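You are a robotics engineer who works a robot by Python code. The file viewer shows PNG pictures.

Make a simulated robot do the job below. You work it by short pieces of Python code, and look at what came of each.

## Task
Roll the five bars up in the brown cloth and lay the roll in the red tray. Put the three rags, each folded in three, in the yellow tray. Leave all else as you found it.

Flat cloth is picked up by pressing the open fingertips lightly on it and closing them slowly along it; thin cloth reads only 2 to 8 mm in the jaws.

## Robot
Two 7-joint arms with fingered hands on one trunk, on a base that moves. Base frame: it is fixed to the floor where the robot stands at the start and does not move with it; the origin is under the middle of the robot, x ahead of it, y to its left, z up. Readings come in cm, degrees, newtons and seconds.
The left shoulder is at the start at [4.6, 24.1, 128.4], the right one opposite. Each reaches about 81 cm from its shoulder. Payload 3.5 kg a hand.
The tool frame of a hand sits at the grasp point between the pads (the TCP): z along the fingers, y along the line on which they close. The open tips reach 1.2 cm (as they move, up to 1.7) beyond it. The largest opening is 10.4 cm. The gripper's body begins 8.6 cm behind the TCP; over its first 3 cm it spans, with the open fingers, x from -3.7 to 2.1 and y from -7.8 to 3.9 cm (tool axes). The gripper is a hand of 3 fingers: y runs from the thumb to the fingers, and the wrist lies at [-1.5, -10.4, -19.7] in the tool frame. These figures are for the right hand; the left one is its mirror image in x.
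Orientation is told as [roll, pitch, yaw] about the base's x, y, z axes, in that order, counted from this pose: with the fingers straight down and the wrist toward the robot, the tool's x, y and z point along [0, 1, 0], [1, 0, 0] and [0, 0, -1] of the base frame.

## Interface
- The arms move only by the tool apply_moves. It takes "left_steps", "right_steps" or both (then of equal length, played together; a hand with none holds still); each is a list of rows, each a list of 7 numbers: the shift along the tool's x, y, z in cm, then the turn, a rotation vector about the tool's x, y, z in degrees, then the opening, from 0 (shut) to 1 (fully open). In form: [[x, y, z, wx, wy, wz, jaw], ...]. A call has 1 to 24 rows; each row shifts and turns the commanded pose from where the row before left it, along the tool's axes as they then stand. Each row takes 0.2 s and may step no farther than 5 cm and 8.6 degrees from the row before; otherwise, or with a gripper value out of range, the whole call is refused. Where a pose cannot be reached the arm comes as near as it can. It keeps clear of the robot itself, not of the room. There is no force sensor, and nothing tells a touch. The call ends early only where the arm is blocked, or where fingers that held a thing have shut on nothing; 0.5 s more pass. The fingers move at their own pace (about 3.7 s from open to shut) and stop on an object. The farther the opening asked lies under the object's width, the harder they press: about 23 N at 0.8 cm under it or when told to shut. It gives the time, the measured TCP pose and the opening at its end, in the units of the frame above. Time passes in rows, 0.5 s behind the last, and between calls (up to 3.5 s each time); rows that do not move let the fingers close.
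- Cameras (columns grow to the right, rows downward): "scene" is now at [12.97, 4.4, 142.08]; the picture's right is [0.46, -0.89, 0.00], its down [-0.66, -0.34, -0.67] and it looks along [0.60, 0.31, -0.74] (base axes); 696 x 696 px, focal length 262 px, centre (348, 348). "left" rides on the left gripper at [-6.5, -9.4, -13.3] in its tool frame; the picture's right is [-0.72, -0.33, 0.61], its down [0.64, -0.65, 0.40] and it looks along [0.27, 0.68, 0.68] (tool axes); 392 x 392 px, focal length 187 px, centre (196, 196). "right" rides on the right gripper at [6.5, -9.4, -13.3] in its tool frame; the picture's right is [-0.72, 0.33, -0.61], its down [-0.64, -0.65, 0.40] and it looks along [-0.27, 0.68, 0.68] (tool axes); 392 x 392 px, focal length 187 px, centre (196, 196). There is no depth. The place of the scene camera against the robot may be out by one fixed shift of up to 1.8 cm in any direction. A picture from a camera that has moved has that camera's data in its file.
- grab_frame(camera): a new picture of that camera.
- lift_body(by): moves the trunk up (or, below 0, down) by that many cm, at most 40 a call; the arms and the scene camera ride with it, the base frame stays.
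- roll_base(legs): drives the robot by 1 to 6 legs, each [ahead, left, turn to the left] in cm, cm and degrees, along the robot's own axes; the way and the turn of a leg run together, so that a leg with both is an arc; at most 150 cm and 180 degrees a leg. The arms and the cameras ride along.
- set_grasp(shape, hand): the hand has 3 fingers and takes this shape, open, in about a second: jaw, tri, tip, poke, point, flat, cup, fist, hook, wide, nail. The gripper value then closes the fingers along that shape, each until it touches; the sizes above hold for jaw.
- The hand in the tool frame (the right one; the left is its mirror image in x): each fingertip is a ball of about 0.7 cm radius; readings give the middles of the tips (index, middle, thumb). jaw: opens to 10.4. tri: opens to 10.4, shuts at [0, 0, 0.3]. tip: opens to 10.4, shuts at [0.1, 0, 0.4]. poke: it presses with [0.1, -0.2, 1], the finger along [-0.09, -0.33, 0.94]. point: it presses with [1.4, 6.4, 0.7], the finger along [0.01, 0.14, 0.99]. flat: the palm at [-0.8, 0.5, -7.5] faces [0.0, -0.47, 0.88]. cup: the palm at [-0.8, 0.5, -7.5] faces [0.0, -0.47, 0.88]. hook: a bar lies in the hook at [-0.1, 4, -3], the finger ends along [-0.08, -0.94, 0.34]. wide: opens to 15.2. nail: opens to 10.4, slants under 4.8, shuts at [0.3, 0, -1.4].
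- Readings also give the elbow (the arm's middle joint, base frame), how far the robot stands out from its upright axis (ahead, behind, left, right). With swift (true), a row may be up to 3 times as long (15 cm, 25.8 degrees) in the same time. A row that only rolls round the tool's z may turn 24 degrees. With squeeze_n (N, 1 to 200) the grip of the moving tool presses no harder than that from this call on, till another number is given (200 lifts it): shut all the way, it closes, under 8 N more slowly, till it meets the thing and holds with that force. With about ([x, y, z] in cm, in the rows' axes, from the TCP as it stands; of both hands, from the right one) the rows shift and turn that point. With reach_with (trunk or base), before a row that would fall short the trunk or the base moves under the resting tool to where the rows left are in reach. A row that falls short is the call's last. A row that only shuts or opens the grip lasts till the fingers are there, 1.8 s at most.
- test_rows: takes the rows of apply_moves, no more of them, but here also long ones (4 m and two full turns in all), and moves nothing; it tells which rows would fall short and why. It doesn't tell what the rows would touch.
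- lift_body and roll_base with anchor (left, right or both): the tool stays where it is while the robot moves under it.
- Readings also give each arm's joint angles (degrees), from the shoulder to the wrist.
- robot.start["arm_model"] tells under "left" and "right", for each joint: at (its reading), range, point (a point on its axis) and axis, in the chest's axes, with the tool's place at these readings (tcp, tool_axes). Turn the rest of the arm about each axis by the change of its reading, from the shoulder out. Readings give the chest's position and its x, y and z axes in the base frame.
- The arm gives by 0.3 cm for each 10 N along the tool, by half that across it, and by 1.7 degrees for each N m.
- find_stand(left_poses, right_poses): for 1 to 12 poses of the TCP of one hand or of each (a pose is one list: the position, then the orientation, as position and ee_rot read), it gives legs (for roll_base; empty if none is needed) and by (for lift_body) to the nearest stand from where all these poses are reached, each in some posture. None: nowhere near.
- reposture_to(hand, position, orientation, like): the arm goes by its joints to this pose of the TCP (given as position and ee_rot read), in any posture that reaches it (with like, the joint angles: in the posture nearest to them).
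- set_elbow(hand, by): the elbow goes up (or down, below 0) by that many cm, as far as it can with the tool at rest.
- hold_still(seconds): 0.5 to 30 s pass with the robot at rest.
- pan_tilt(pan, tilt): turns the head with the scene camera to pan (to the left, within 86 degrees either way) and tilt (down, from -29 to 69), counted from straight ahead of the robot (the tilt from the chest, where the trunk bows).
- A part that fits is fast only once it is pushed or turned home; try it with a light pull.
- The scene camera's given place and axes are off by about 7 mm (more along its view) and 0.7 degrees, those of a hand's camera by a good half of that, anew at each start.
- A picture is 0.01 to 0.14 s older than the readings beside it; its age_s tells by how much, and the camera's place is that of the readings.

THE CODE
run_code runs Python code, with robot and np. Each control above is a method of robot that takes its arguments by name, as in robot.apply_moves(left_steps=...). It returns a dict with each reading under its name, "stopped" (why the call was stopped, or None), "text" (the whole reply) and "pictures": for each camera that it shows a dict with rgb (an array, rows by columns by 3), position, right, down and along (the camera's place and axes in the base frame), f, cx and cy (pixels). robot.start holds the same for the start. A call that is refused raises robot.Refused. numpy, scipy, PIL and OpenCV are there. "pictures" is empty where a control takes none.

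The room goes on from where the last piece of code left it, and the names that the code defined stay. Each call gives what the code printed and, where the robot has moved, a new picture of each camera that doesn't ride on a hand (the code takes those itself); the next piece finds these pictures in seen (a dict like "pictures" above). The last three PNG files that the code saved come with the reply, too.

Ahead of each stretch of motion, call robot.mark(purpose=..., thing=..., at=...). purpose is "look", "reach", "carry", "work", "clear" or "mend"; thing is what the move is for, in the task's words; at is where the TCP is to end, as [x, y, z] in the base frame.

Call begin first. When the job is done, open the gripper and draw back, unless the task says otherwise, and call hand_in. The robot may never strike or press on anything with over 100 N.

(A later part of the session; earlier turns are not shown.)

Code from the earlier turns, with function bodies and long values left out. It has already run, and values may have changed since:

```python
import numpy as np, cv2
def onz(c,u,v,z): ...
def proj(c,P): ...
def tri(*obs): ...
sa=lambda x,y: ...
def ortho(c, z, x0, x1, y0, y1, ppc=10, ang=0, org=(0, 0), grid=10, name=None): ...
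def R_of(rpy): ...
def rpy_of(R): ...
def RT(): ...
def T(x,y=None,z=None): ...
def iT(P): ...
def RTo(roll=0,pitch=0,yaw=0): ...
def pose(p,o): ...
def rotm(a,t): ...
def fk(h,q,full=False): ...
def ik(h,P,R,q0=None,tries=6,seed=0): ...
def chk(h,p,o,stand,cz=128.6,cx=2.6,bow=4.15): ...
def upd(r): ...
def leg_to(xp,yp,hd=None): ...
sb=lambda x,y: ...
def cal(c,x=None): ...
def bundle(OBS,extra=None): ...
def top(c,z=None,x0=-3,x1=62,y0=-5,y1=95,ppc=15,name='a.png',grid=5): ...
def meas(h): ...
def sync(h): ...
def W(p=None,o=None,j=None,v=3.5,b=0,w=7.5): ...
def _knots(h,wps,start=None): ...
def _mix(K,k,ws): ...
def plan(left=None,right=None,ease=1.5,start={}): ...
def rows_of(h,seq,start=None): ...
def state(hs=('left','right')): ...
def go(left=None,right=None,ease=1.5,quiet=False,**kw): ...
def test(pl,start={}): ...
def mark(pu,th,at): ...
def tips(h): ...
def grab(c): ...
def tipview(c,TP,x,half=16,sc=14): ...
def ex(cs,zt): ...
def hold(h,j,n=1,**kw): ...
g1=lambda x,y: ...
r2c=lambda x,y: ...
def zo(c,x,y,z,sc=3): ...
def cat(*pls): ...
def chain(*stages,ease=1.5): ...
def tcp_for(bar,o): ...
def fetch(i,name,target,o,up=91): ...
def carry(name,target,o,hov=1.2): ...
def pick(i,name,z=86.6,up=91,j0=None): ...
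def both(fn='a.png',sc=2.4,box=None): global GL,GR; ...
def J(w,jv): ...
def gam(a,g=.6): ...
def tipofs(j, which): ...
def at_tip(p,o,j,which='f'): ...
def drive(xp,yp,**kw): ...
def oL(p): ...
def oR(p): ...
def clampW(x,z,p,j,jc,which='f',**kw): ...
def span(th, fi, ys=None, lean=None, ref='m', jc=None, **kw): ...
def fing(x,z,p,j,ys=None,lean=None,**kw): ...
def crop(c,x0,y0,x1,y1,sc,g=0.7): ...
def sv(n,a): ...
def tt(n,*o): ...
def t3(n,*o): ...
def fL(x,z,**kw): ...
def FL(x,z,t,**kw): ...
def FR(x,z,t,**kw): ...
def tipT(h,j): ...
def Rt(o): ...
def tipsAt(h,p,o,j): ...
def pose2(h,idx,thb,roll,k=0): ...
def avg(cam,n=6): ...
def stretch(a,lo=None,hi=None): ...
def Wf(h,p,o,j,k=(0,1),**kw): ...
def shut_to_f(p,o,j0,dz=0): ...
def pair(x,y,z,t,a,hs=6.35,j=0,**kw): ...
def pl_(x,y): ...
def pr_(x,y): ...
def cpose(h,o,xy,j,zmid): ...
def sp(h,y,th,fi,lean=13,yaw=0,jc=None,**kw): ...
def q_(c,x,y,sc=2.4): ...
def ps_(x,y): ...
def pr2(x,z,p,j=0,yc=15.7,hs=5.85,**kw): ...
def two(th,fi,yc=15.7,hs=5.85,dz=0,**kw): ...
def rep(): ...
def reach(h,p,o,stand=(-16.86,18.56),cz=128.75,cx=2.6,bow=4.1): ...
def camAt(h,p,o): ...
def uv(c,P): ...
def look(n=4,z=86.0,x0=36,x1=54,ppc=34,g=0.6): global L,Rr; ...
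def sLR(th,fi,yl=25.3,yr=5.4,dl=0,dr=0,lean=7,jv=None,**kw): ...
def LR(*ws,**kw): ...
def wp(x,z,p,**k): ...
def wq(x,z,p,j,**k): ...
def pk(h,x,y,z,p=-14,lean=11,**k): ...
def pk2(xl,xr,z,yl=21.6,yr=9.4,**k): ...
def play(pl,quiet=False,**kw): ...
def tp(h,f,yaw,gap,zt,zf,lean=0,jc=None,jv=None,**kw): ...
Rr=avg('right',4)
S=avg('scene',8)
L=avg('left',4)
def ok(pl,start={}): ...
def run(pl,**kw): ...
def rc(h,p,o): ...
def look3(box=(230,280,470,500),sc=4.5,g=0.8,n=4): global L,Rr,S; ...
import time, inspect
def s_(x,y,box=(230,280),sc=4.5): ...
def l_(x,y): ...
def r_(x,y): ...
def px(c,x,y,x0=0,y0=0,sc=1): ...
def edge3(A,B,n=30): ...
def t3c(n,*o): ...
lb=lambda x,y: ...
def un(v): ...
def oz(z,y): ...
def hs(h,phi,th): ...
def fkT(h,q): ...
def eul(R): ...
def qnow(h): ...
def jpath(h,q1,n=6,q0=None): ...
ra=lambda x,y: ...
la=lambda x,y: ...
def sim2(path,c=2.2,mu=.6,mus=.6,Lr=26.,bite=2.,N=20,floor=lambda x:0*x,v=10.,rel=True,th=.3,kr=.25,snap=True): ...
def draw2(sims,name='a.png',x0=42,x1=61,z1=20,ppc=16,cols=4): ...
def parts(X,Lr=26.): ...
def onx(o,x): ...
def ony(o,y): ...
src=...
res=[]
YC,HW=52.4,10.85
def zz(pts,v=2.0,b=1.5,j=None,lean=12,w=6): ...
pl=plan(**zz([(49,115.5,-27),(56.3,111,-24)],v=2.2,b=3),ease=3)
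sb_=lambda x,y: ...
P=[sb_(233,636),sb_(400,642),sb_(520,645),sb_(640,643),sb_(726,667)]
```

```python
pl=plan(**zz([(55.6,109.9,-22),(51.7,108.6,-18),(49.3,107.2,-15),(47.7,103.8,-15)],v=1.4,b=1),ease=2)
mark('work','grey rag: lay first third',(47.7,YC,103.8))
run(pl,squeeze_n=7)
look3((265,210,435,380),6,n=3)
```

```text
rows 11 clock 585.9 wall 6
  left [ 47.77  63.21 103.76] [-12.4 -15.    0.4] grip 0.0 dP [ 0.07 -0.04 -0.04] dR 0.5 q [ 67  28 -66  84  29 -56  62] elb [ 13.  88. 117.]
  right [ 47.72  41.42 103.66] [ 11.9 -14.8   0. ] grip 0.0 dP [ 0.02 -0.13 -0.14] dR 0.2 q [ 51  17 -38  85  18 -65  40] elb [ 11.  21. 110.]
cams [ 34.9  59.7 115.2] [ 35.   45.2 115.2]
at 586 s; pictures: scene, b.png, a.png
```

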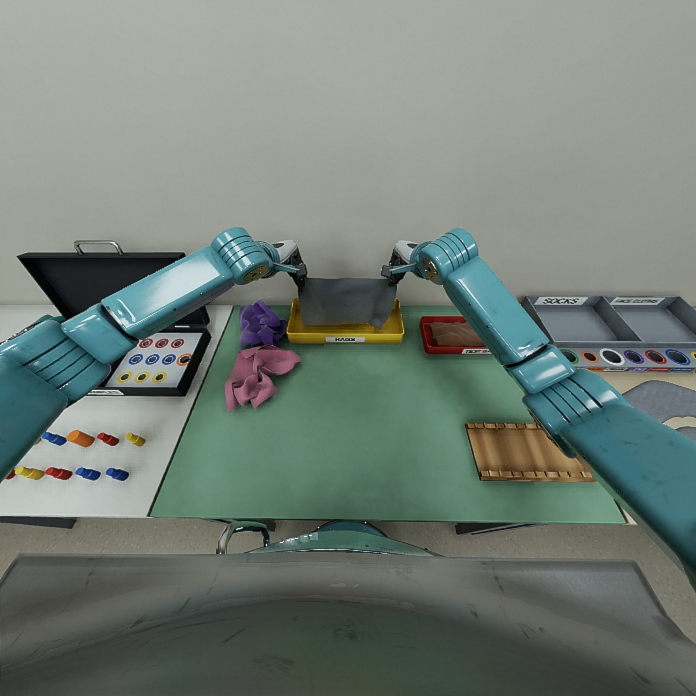

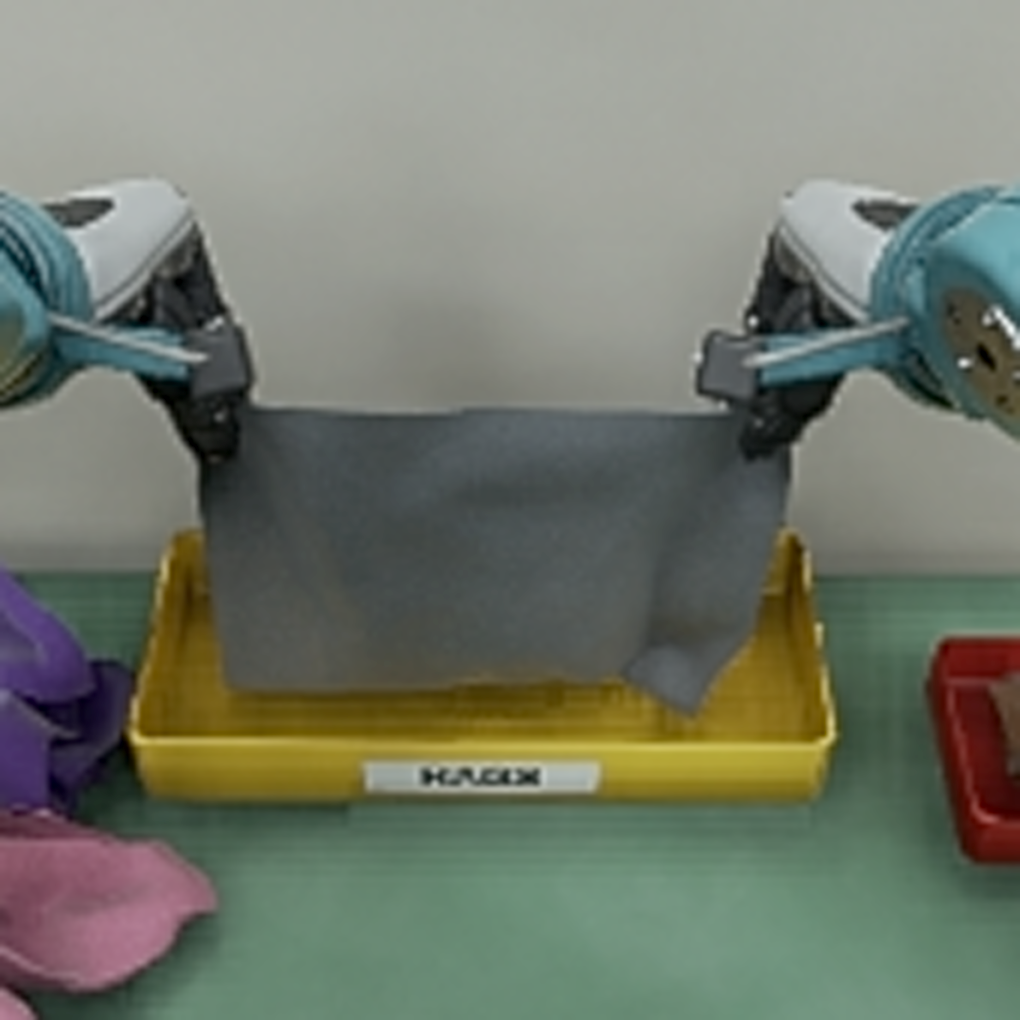

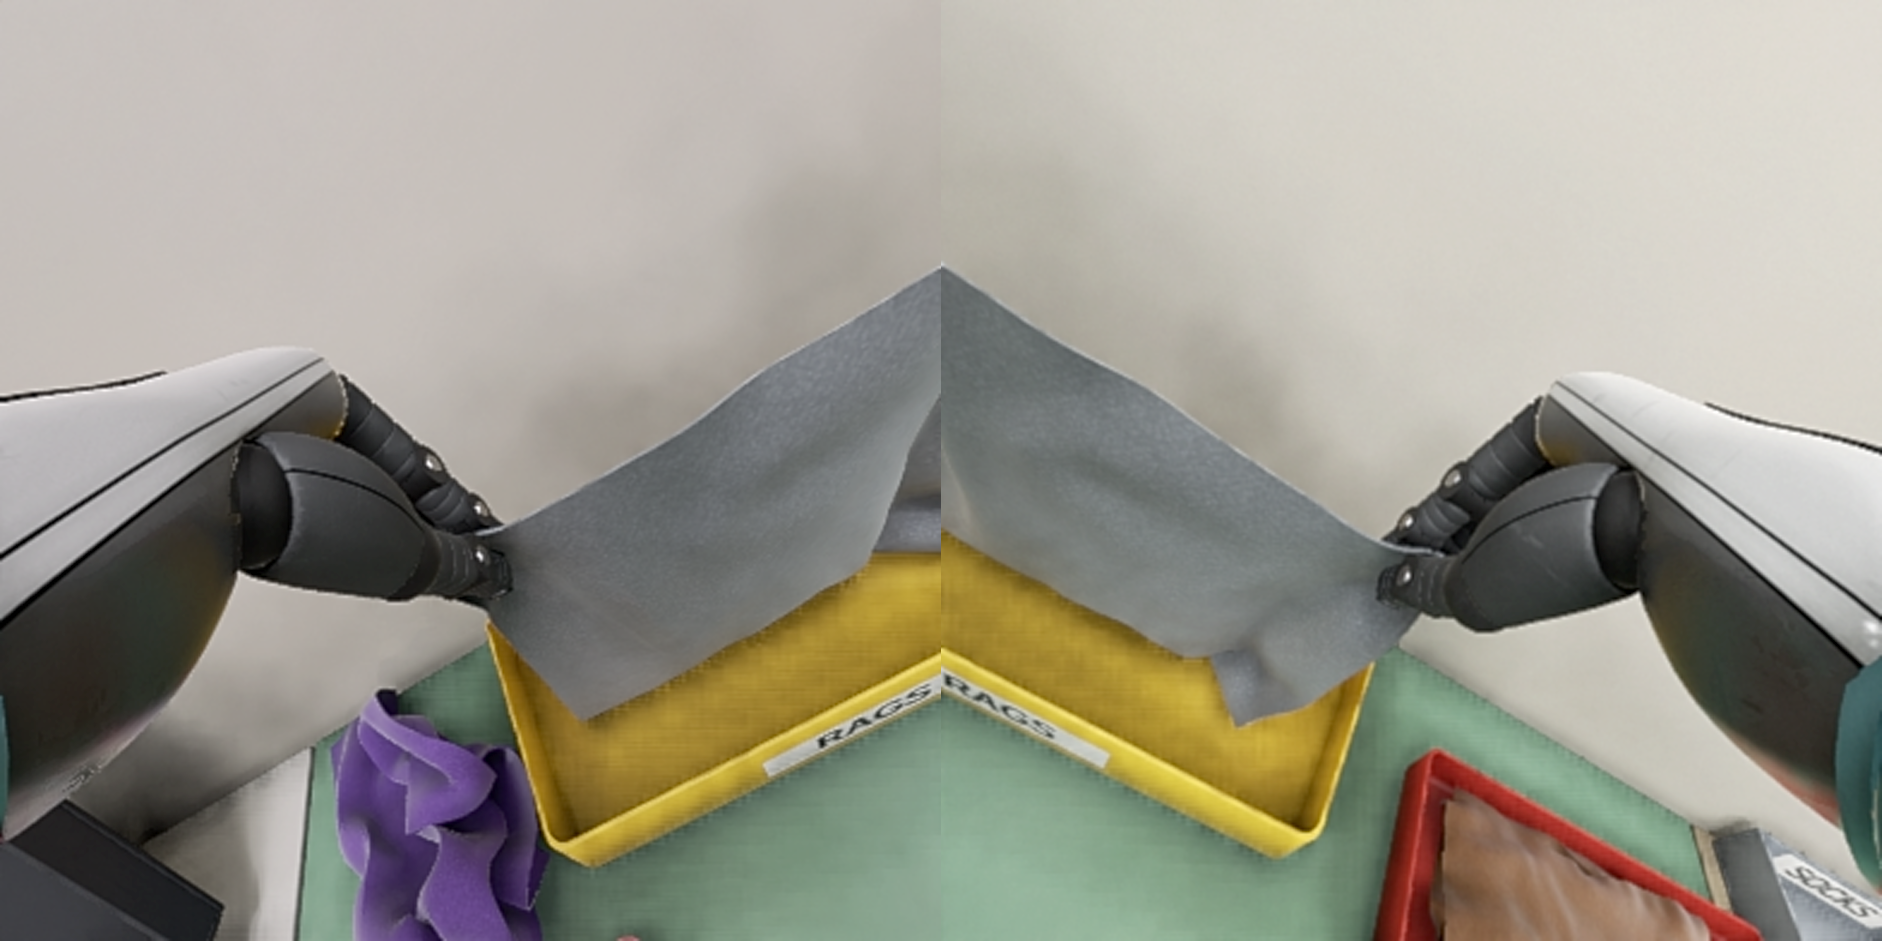

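```python
sb_=lambda x,y:px(S,x,y,265,210,6)
def sil(o,y):
    a=ony(o,y) if abs(y-iT(o[0]['position'])[1])>3 else None
    p=onx(o,48);q=onx(o,52);return p,q
for nm,o in [('S left',sb_(280,692)),('S mid',sb_(480,684)),('S 600',sb_(590,680)),('L',l_(640,695)),('L2',l_(760,622)),('R',r_(1050,588))]:
    p,q=onx(o,48),onx(o,52);print(nm,(p-[0,0,84.3]).round(2),(q-[0,0,84.3]).round(2))
path=[(56.3,26.2,-24),(55.6,25.1,-22),(51.7,23.8,-18),(49.3,22.4,-15),(47.7,18.95,-15)]
for c in(1.6,2,2.4,2.8,3.2):
  for mu in(.4,.9):
    X=sim2(path,c=c,mu=mu,Lr=26.5,rel=False,v=6)[-1]
    print(c,mu,'end',X[-1,0].round(1),'z at x=48 of tangent, slope -1.06:',(X[:,1]+1.06*(X[:,0]-48)).min().round(2),'slope -2:',(X[:,1]+2*(X[:,0]-48)).min().round(2))
```

```text
S left [48.   62.93  2.95] [52.   63.86 -1.34]
S mid [48.   53.18  3.56] [52.   53.37 -0.69]
S 600 [48.   47.9   3.86] [52.   47.67 -0.36]
L [48.   61.68  4.74] [52.   62.32 -3.47]
L2 [48.   54.44  5.45] [52.   52.76 -2.53]
R [48.   54.82  4.79] [52.   57.71 -3.29]
1.6 0.4 end 54.7 z at x=48 of tangent, slope -1.06: 1.47 slope -2: 1.84
1.6 0.9 end 55.7 z at x=48 of tangent, slope -1.06: 2.57 slope -2: 3.82
2 0.4 end 55.2 z at x=48 of tangent, slope -1.06: 2.05 slope -2: 2.74
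2 0.9 end 55.9 z at x=48 of tangent, slope -1.06: 2.8 slope -2: 4.0
2.4 0.4 end 55.6 z at x=48 of tangent, slope -1.06: 2.6 slope -2: 3.52
2.4 0.9 end 56.0 z at x=48 of tangent, slope -1.06: 2.97 slope -2: 4.17
2.8 0.4 end 55.9 z at x=48 of tangent, slope -1.06: 2.97 slope -2: 3.93
2.8 0.9 end 56.0 z at x=48 of tangent, slope -1.06: 3.08 slope -2: 4.12
3.2 0.4 end 56.0 z at x=48 of tangent, slope -1.06: 3.16 slope -2: 4.11
3.2 0.9 end 56.0 z at x=48 of tangent, slope -1.06: 3.18 slope -2: 4.15
at 586 s; pictures: none, as the robot has not moved
```

```python
pl=plan(**zz([(47.2,109,-15),(46.3,110.9,-15)],v=1.5,b=1),ease=2)
mark('mend','grey rag: free the turned-under corner',(46.3,YC,110.9))
run(pl,squeeze_n=7)
look3((265,200,435,370),6,n=2)
look3((265,200,435,370),6,n=3)
```

```text
rows 7 clock 588.0 wall 4
  left [ 46.35  63.29 110.88] [-12.4 -14.9   0.4] grip 0.0 dP [ 0.05  0.04 -0.02] dR 0.5 q [ 73  30 -64  92  35 -66  61] elb [ 13.  89. 120.]
  right [ 46.3   41.47 110.79] [ 11.9 -14.9  -0. ] grip 0.0 dP [-0.   -0.08 -0.11] dR 0.1 q [ 56  17 -35  92  22 -77  40] elb [ 12.  21. 112.]
cams [ 33.5  59.8 122.3] [ 33.5  45.2 122.3]
cams [ 33.5  59.8 122.3] [ 33.5  45.2 122.2]
at 589 s; pictures: scene, b.png, a.png
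```

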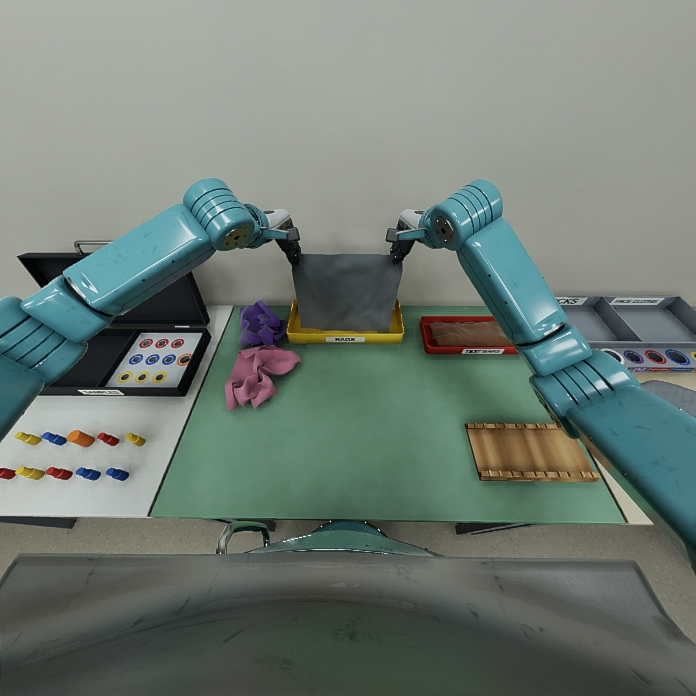

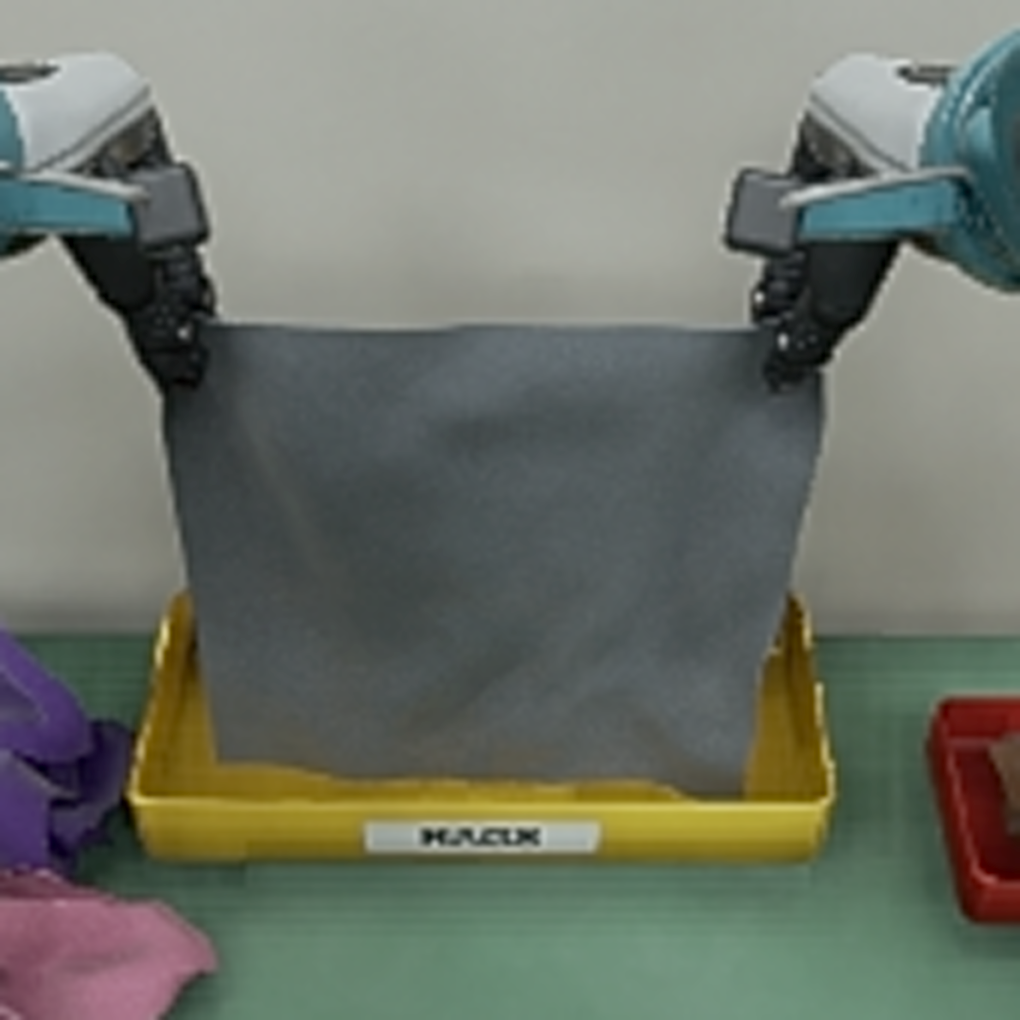

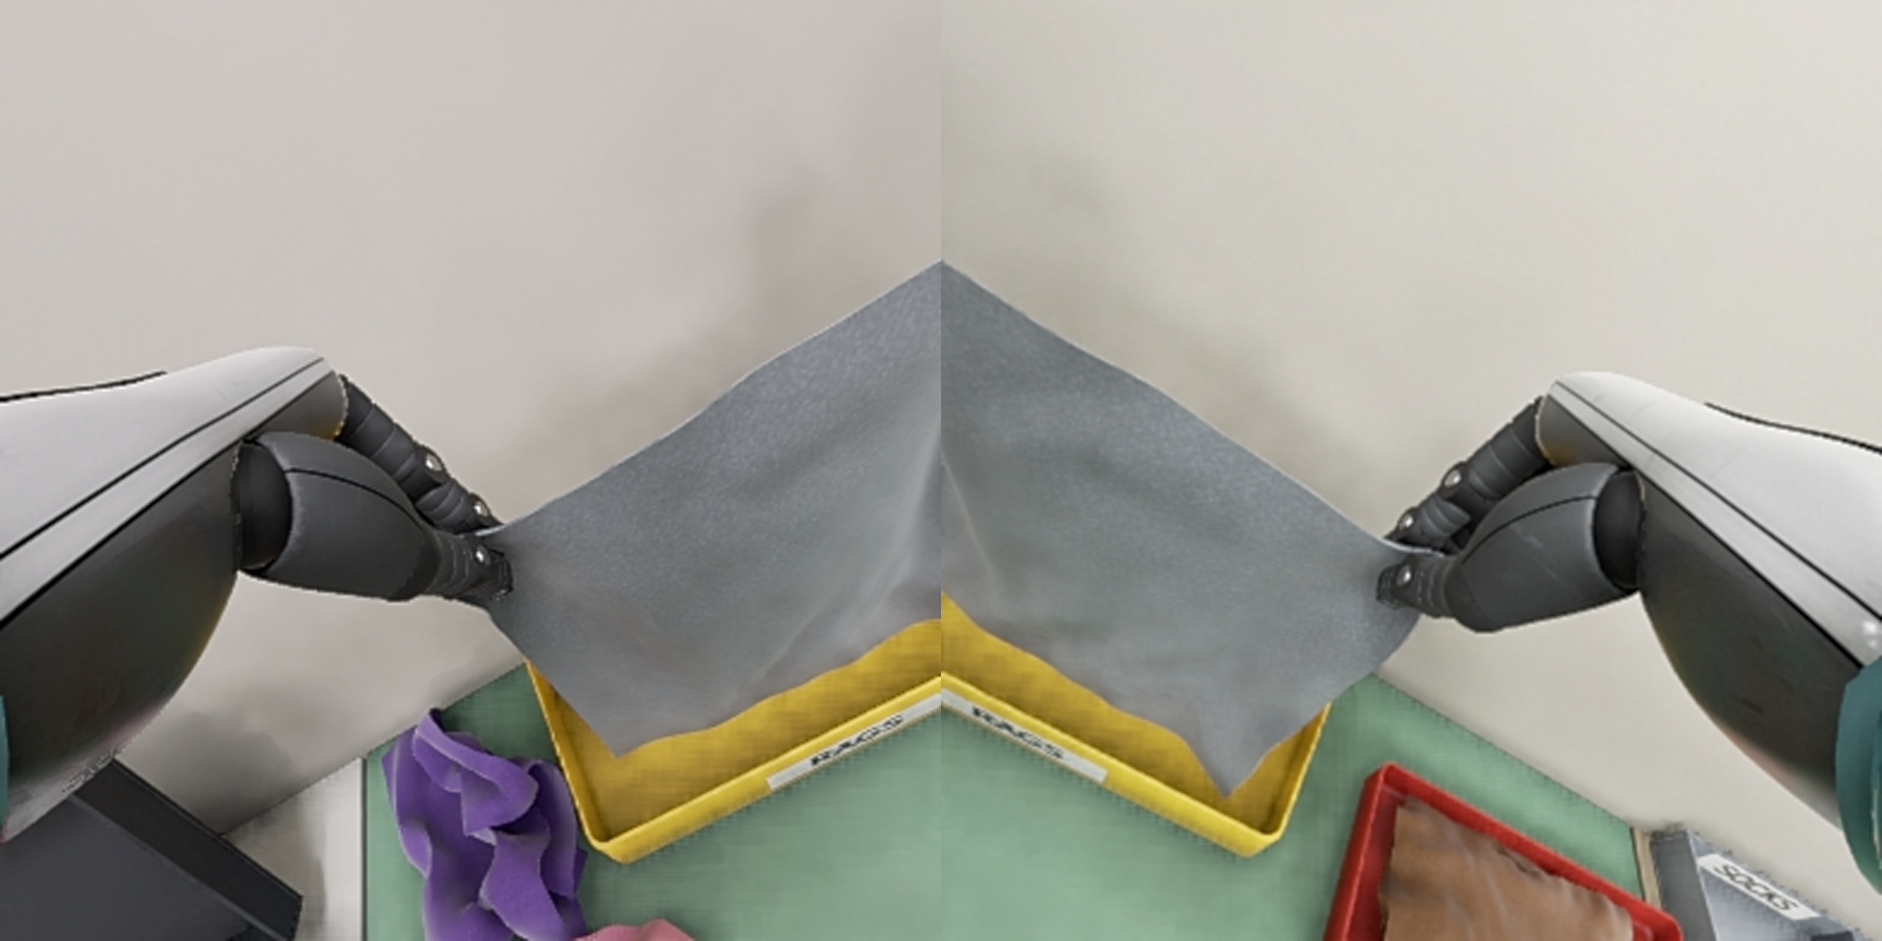

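```python
look3((265,200,435,370),6,n=3)
sb_=lambda x,y:px(S,x,y,265,200,6)
sv('a.png',np.hstack([crop(L,200,230,392,350,4.6,.8),crop(Rr,0,230,192,350,4.6,.8)]))
sv('b.png',crop(S,285,295,405,345,12,.8))
```

```text
cams [ 33.5  59.8 122.3] [ 33.5  45.2 122.2]
at 592 s; pictures: a.png, b.png
```

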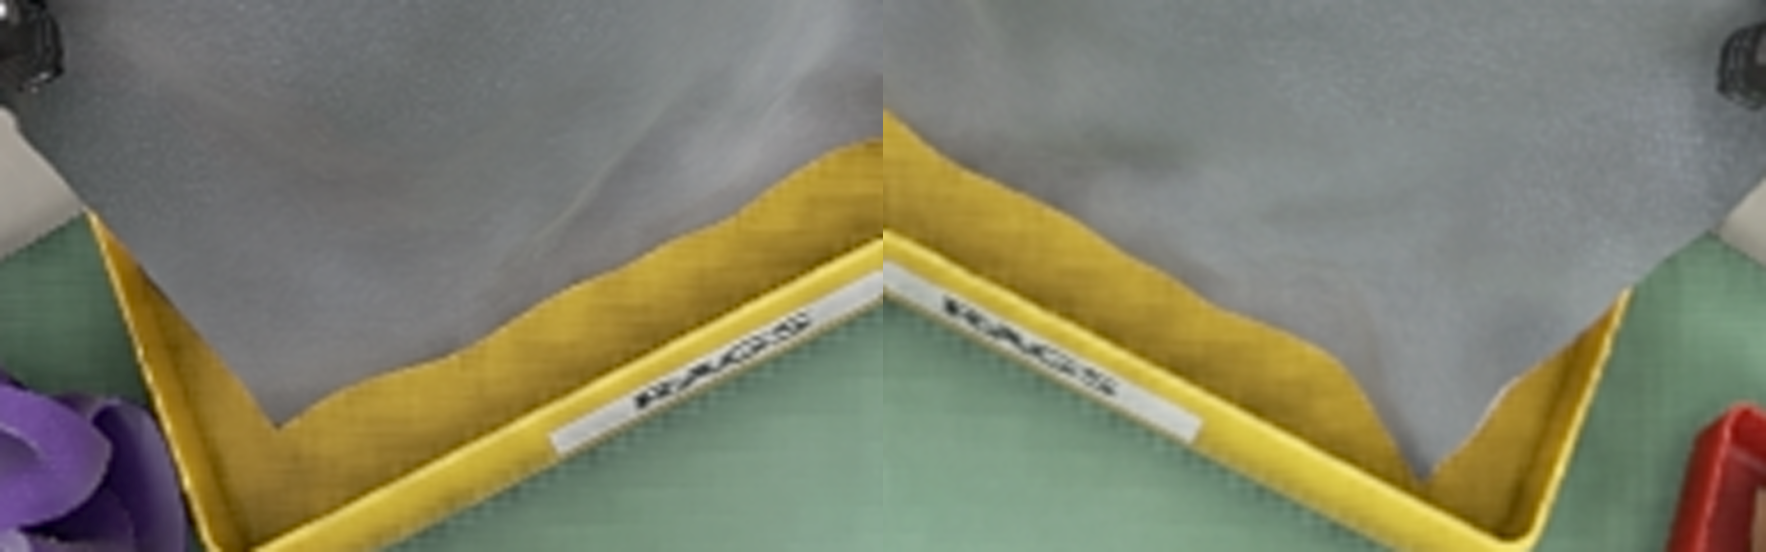

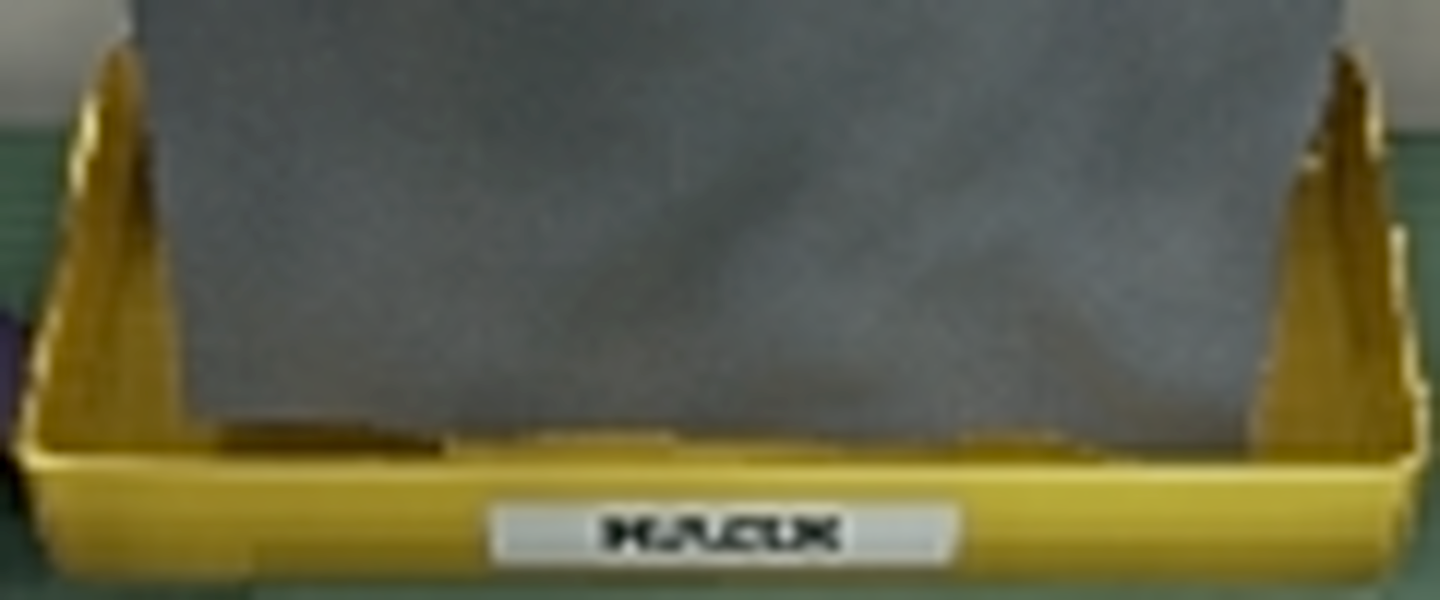

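```python
la=lambda x,y:px(L,x,y,200,230,4.6); ra=lambda x,y:px(Rr,x-883,y,0,230,4.6); sb_=lambda x,y:px(S,x,y,285,295,12)
def onzz(o,z): return iT(onz(cal(o[0]),o[1],o[2],z))
print([onzz(la(*u),85.7).round(1).tolist() for u in [(277,430),(350,388),(460,352),(560,293),(730,220),(840,150)]])
print([onzz(ra(*u),85.7).round(1).tolist() for u in [(950,160),(1070,215),(1210,305),(1340,360),(1425,482)]])
print([onzz(sb_(*u),85.7).round(1).tolist() for u in [(190,425),(440,438),(650,432),(900,445),(1020,432)]])
res=[]
path=[(45.8,25.3,-15),(46.3,24.6,-15),(51.5,23.9,-18),(53.5,22.5,-20),(55.5,18,-24),(53,13.3,-20),(46.2,8,-10),(49.5,6,-10),(53,3.6,-10)]
for mu in(.5,.9):
  for c in(1.5,1.9,2.3,2.7):
    o=sim2(path,c=c,mu=mu,mus=mu,Lr=26.5,v=7);res.append(('c=%.1f mu=%.2f'%(c,mu),o));print(c,mu,parts(o[-1],26.5))
draw2(res)
```

```text
[[47.5, 66.2, 85.7], [47.6, 63.2, 85.7], [47.1, 59.2, 85.7], [47.3, 55.3, 85.7], [46.9, 49.5, 85.7], [47.2, 45.3, 85.7]]
[[47.1, 59.3, 85.7], [47.3, 55.2, 85.7], [46.9, 49.6, 85.7], [47.3, 44.9, 85.7], [45.3, 40.2, 85.7]]
[[47.4, 66.3, 85.7], [47.0, 60.1, 85.7], [47.3, 55.0, 85.7], [46.9, 48.8, 85.7], [47.3, 45.9, 85.7]]
1.5 0.5 ([8.0, 10.6, 8.0], [54.3, 47.0, 56.1, 48.2], np.float64(1.5))
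1.9 0.5 ([6.6, 11.9, 8.0], [50.9, 45.4, 56.2, 48.2], np.float64(1.6))
2.3 0.5 ([18.6, 8.0], [38.5, 55.6, 47.8], np.float64(2.2))
2.7 0.5 ([11.9, 14.6], [51.4, 62.1, 47.9], np.float64(2.4))
1.5 0.9 ([8.0, 9.3, 9.3], [55.0, 47.7, 56.9, 47.6], np.float64(1.5))
1.9 0.9 ([6.6, 10.6, 9.3], [53.2, 46.8, 55.9, 47.8], np.float64(1.9))
2.3 0.9 ([4.0, 13.2, 9.3], [45.9, 43.3, 55.7, 47.5], np.float64(3.8))
2.7 0.9 ([17.2, 9.3], [40.2, 56.5, 47.7], np.float64(2.4))
at 592 s; pictures: a.png
```

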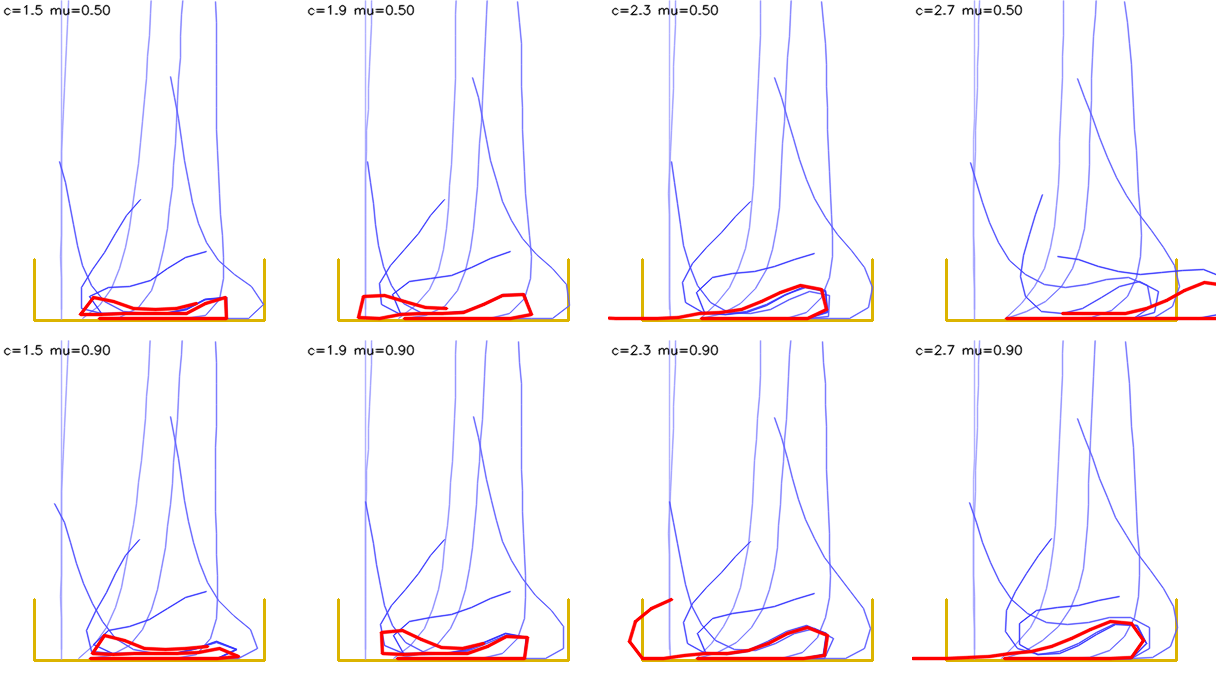

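```python
pl=plan(**zz([(46.1,109.6,-15),(51.3,108.7,-18),(53.5,107.2,-20),(55,103.5,-24)],v=1.4,b=.6),ease=2)
mark('work','grey rag: lay first third',(55,YC,103.5))
run(pl,squeeze_n=7)
look3((265,210,435,380),6,n=3)
```

```text
rows 12 clock 594.9 wall 6
  left [ 55.09  63.34 103.47] [-12.4 -24.    0.1] grip 0.0 dP [ 0.09  0.09 -0.03] dR 0.4 q [ 68  20 -66  64  23 -39  59] elb [ 14.  84. 117.]
  right [ 55.02  41.43 103.39] [ 11.8 -23.7   0.1] grip 0.0 dP [ 0.02 -0.12 -0.11] dR 0.4 q [ 56  11 -38  64  14 -45  37] elb [ 13.  24. 112.]
cams [ 40.6  59.9 112.7] [ 40.7  45.2 112.8]
at 595 s; pictures: scene, b.png, a.png
```

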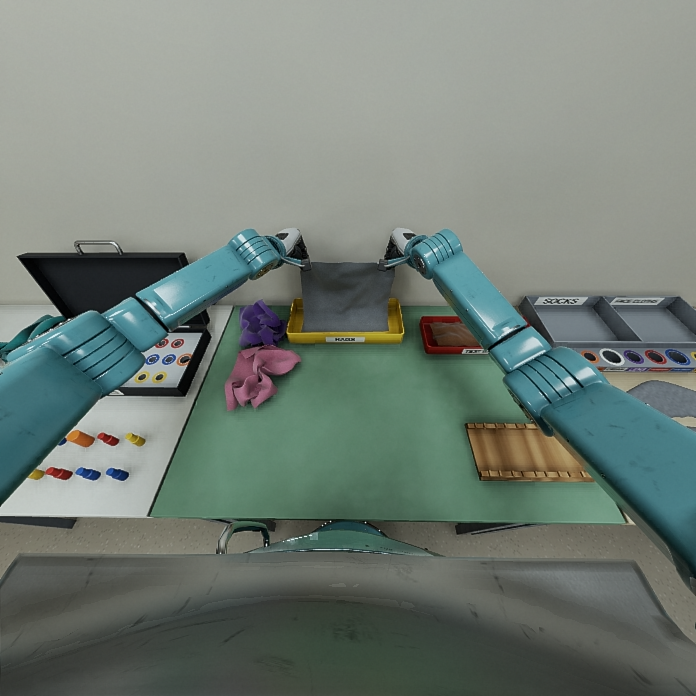

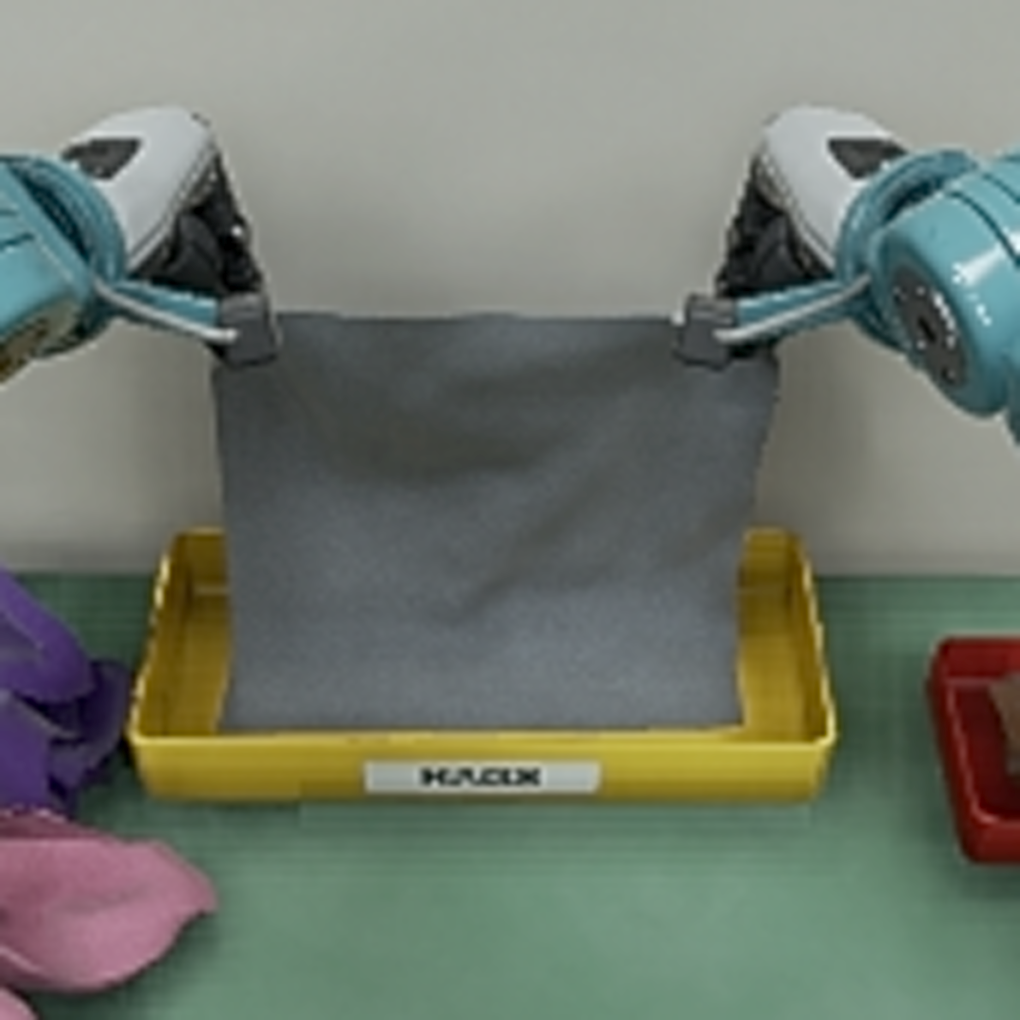

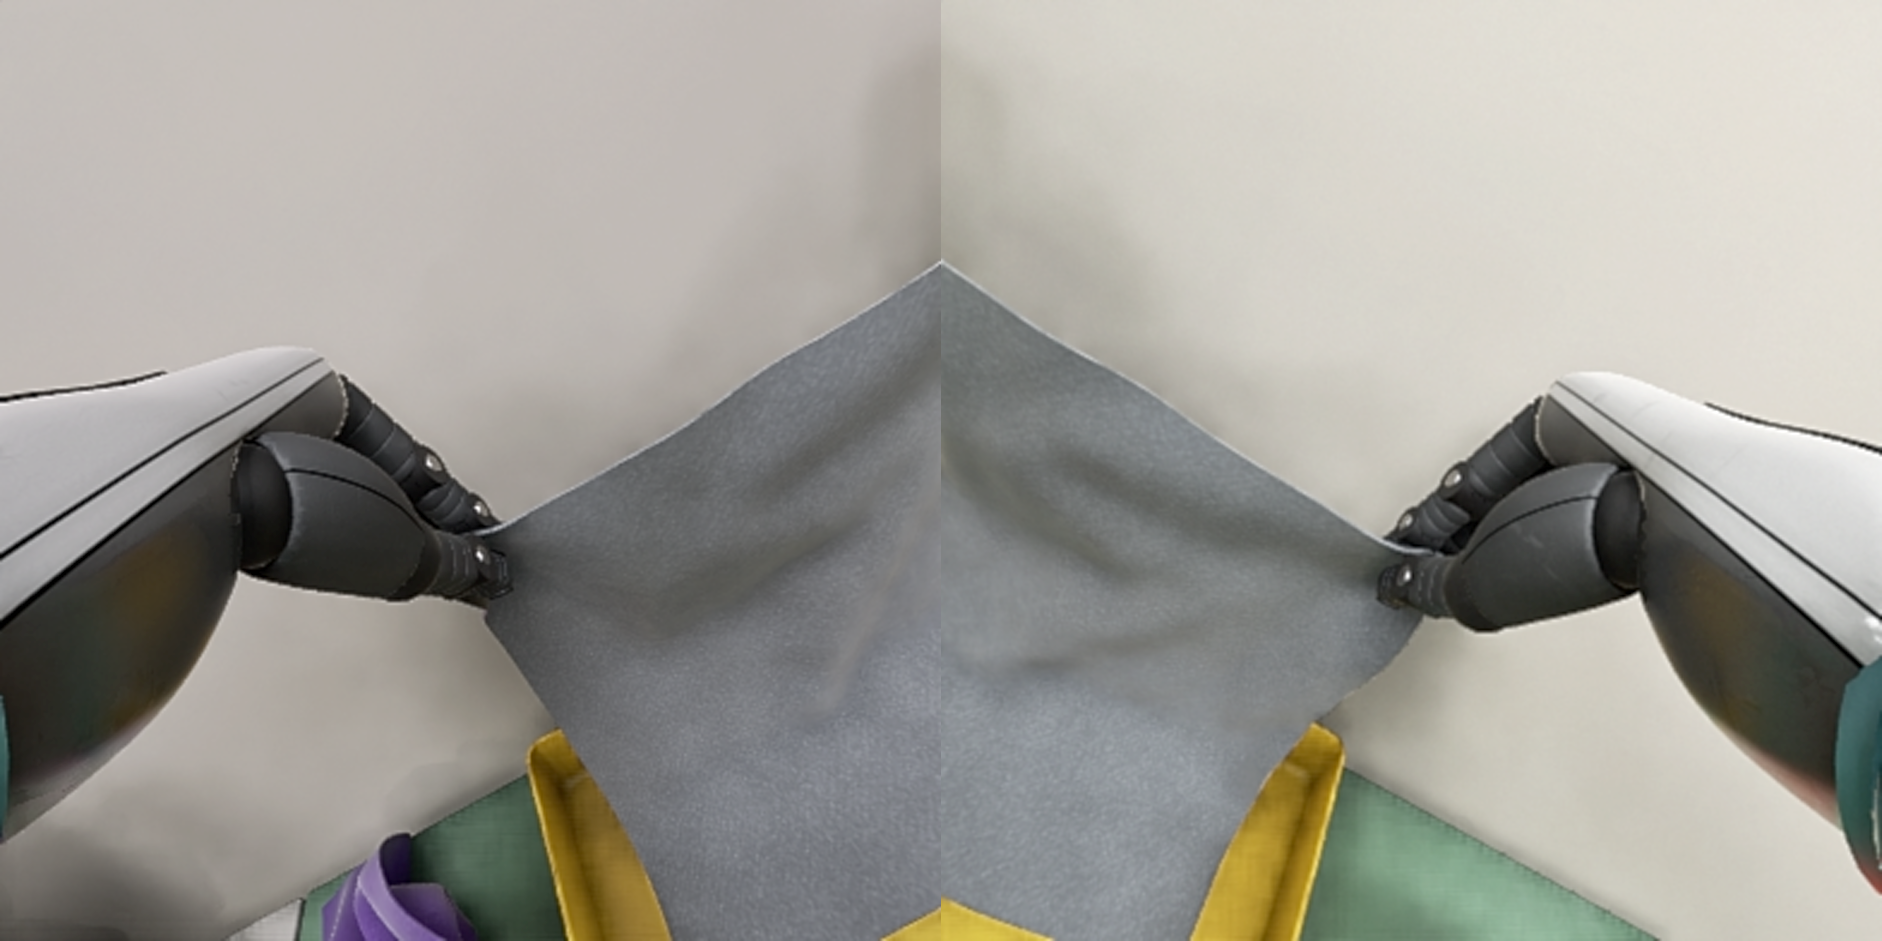

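```python
sb_=lambda x,y:px(S,x,y,265,210,6)
print([onzz(sb_(*u),84.45).round(1).tolist() for u in [(220,730),(400,731),(600,727),(743,724)]],onzz(l_(890,935),84.45).round(1),onzz(r_(1040,935),84.45).round(1),onzz(r_(950,901),84.45).round(1))
print('L',[(ony(l_(*u),66.3)-[0,0,84.3]).round(1)[[0,2]].tolist() for u in[(672,938),(655,895),(635,845),(610,800),(580,758),(560,725),(530,680),(486,618)]])
print('R',[(ony(r_(*u),40.0)-[0,0,84.3]).round(1)[[0,2]].tolist() for u in[(1192,938),(1212,885),(1240,820),(1275,768),(1320,718),(1370,678),(1420,622)]])
P1=[(47,25.5,-15),(46.9,24.8,-15),(51.3,23.9,-18),(53.5,22.4,-20),(55,18.7,-24)]
for c in(1.5,1.9,2.3,2.7):
    X=sim2(P1,c=c,mu=.8,Lr=26.5,rel=False,v=6)[-1];print(c,X[::-1][:12].round(1).tolist())
```

```text
[[48.0, 66.3, 84.4], [48.0, 57.3, 84.4], [48.3, 47.3, 84.4], [48.6, 40.1, 84.4]] [48.  58.3 84.4] [48.2 45.4 84.4] [48.1 49.  84.4]
L [[50.7, -0.9], [52.2, -0.8], [54.3, -0.8], [55.9, 0.9], [56.7, 4.0], [57.6, 5.7], [58.7, 8.5], [59.8, 12.7]]
R [[49.6, 1.1], [51.6, 0.6], [54.4, 0.6], [55.6, 3.8], [55.5, 8.8], [54.3, 14.0], [54.4, 17.7]]
1.5 [[48.5, 0.1], [49.8, 0.1], [51.1, 0.1], [52.4, 0.1], [53.8, 0.1], [54.9, 0.8], [55.4, 2.0], [55.5, 3.3], [55.4, 4.7], [55.3, 6.0], [55.2, 7.3], [55.2, 8.7]]
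1.9 [[47.4, 0.1], [48.8, 0.1], [50.1, 0.1], [51.4, 0.1], [52.7, 0.2], [53.9, 0.9], [54.5, 2.1], [54.8, 3.3], [54.9, 4.7], [54.9, 6.0], [54.9, 7.3], [54.9, 8.7]]
2.3 [[47.1, 0.1], [48.5, 0.1], [49.8, 0.1], [51.1, 0.1], [52.4, 0.3], [53.5, 1.0], [54.3, 2.1], [54.7, 3.4], [54.9, 4.7], [55.0, 6.0], [55.0, 7.3], [55.0, 8.7]]
2.7 [[47.1, 0.1], [48.5, 0.1], [49.8, 0.1], [51.1, 0.1], [52.4, 0.4], [53.5, 1.1], [54.4, 2.2], [54.9, 3.4], [55.1, 4.7], [55.2, 6.0], [55.2, 7.3], [55.2, 8.7]]
at 595 s; pictures: none, as the robot has not moved
```

```python
P1=[(47.8,25.5,-15),(47.7,24.8,-15),(51.8,23.9,-18),(53.7,22.4,-20),(55,18.7,-24)]
def score(X,Lr=26.5,sg=1):
    s=np.linspace(0,Lr,len(X));x=X[::-1,0];w=Lr/3;ideal=sg*np.where(s<w,s,np.where(s<2*w,2*w-s,s-2*w));r=x-ideal;return round(float(np.std(r)),2)
res=[]
for nm,rest in [('A',[(54.5,16,-22),(52,12.5,-18),(48,9.2,-10),(48.5,7.5,-10),(51.5,5.5,-10),(54.3,3.3,-10)]),
                ('B',[(54.5,16.5,-22),(50,13,-15),(47,10,-10),(48,8,-10),(52,6,-10),(54.6,3.3,-10)]),
                ('C',[(54.5,16,-22),(52,12.5,-18),(48.5,9.5,-10),(50,7,-10),(53,5,-10),(55.3,3,-10)])]:
  for c,mu in((1.5,.7),(1.8,.7),(2.1,.7),(2.4,.7),(1.9,.45),(1.9,1)):
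    o=sim2(P1+rest,c=c,mu=mu,mus=mu,Lr=26.5,v=7);res.append(('%s c=%.1f mu=%.2f'%(nm,c,mu),o[4:]));print(nm,c,mu,parts(o[-1],26.5),score(o[-1]))
draw2(res,cols=6,ppc=14,z1=14)
```

```text
A 1.5 0.7 ([9.3, 7.9, 9.3], [57.6, 49.1, 57.0, 48.2], np.float64(1.6)) 0.27
A 1.8 0.7 ([8.0, 10.6, 8.0], [54.6, 47.3, 57.3, 49.4], np.float64(1.5)) 1.44
A 2.1 0.7 ([6.6, 11.9, 8.0], [51.9, 46.1, 57.0, 49.5], np.float64(2.1)) 2.51
A 2.4 0.7 ([17.2, 9.3], [41.1, 57.2, 48.1], np.float64(2.2)) 5.13
A 1.9 0.45 ([6.6, 11.9, 8.0], [52.8, 46.5, 57.1, 49.7], np.float64(1.8)) 2.19
A 1.9 1 ([8.0, 10.6, 8.0], [54.7, 47.4, 57.2, 49.3], np.float64(1.8)) 1.32
B 1.5 0.7 ([10.6, 8.0, 8.0], [58.1, 48.3, 56.2, 48.2], np.float64(1.5)) 1.1
B 1.8 0.7 ([9.3, 10.6, 6.6], [55.6, 46.9, 56.1, 49.4], np.float64(1.7)) 1.33
B 2.1 0.7 ([8.0, 11.9, 6.6], [53.6, 46.2, 56.1, 49.5], np.float64(1.9)) 1.83
B 2.4 0.7 ([6.6, 10.6, 9.3], [51.8, 46.8, 56.7, 48.1], np.float64(2.8)) 2.22
B 1.9 0.45 ([8.0, 11.9, 6.6], [53.8, 46.1, 56.2, 49.6], np.float64(1.8)) 1.86
B 1.9 1 ([9.3, 9.3, 8.0], [55.3, 46.9, 55.9, 49.3], np.float64(1.9)) 1.27
C 1.5 0.7 ([9.3, 7.9, 9.3], [58.4, 49.6, 57.5, 48.2], np.float64(1.3)) 0.59
C 1.8 0.7 ([9.3, 9.3, 8.0], [56.4, 48.6, 57.4, 49.4], np.float64(1.8)) 0.73
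C 2.1 0.7 ([8.0, 10.6, 8.0], [56.1, 48.5, 57.4, 49.5], np.float64(2.3)) 0.85
C 2.4 0.7 ([15.9, 10.6], [43.6, 58.4, 48.1], np.float64(2.2)) 4.82
C 1.9 0.45 ([6.6, 11.9, 8.0], [53.1, 46.7, 57.2, 49.6], np.float64(1.8)) 2.09
C 1.9 1 ([8.0, 10.6, 8.0], [55.9, 48.3, 57.3, 49.3], np.float64(2.0)) 0.84
at 595 s; pictures: a.png
```

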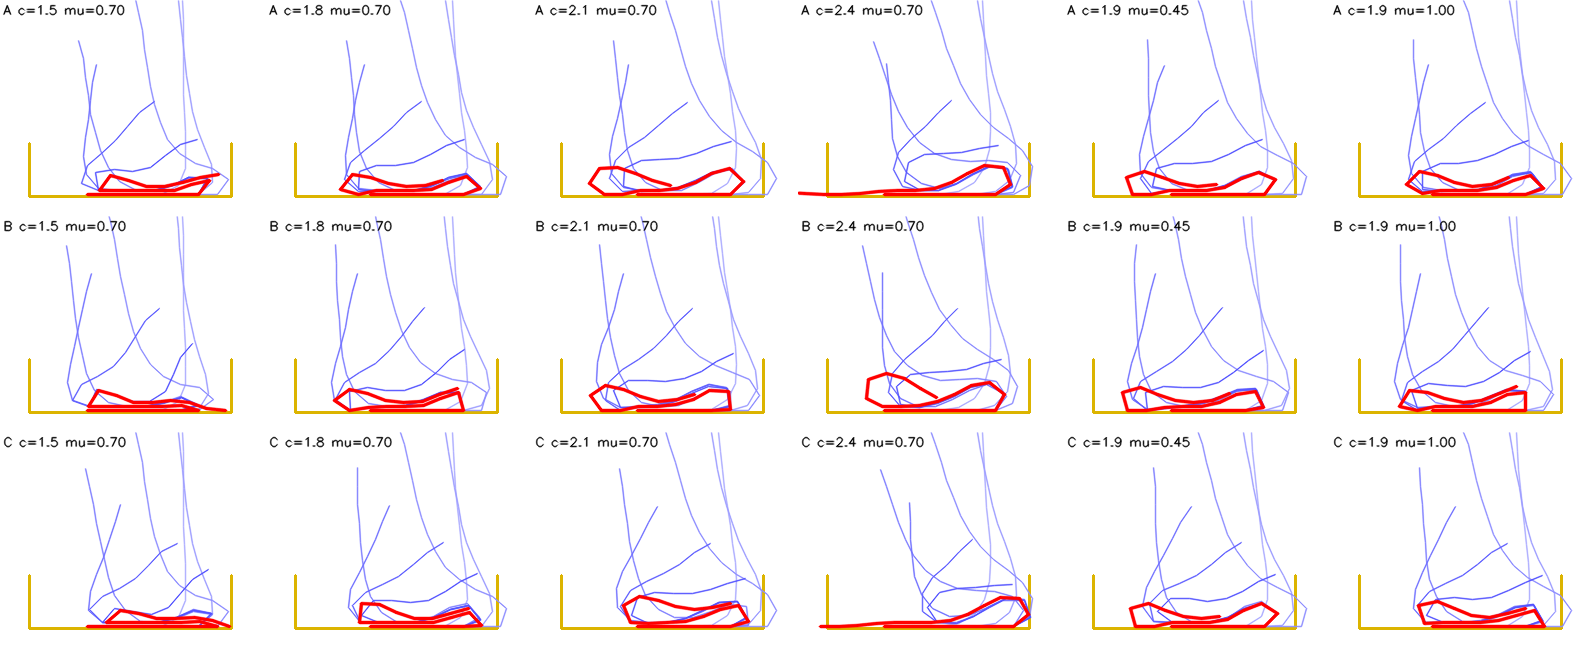

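```python
Z0=84.8
pl=plan(**zz([(54.5,Z0+16,-22),(52,Z0+12.5,-18),(48.5,Z0+9.5,-10)],v=1.4,b=1),ease=2)
mark('work','grey rag: lay second third',(48.5,YC,Z0+9.5))
run(pl,squeeze_n=7)
look3((275,240,415,360),7,n=3)
```

```text
rows 11 clock 597.6 wall 6
  left [48.58 63.23 94.25] [-12.5 -10.2   0.2] grip 0.0 dP [ 0.08 -0.02 -0.05] dR 0.5 q [ 62  22 -69  69  30 -45  58] elb [ 13.  85. 114.]
  right [48.46 41.46 94.14] [ 11.9 -10.    0. ] grip 0.0 dP [-0.04 -0.09 -0.16] dR 0.1 q [ 48  13 -40  69  19 -53  38] elb [ 10.  23. 109.]
cams [ 36.7  59.8 106.7] [ 36.8  45.2 106.7]
at 598 s; pictures: scene, b.png, a.png
```

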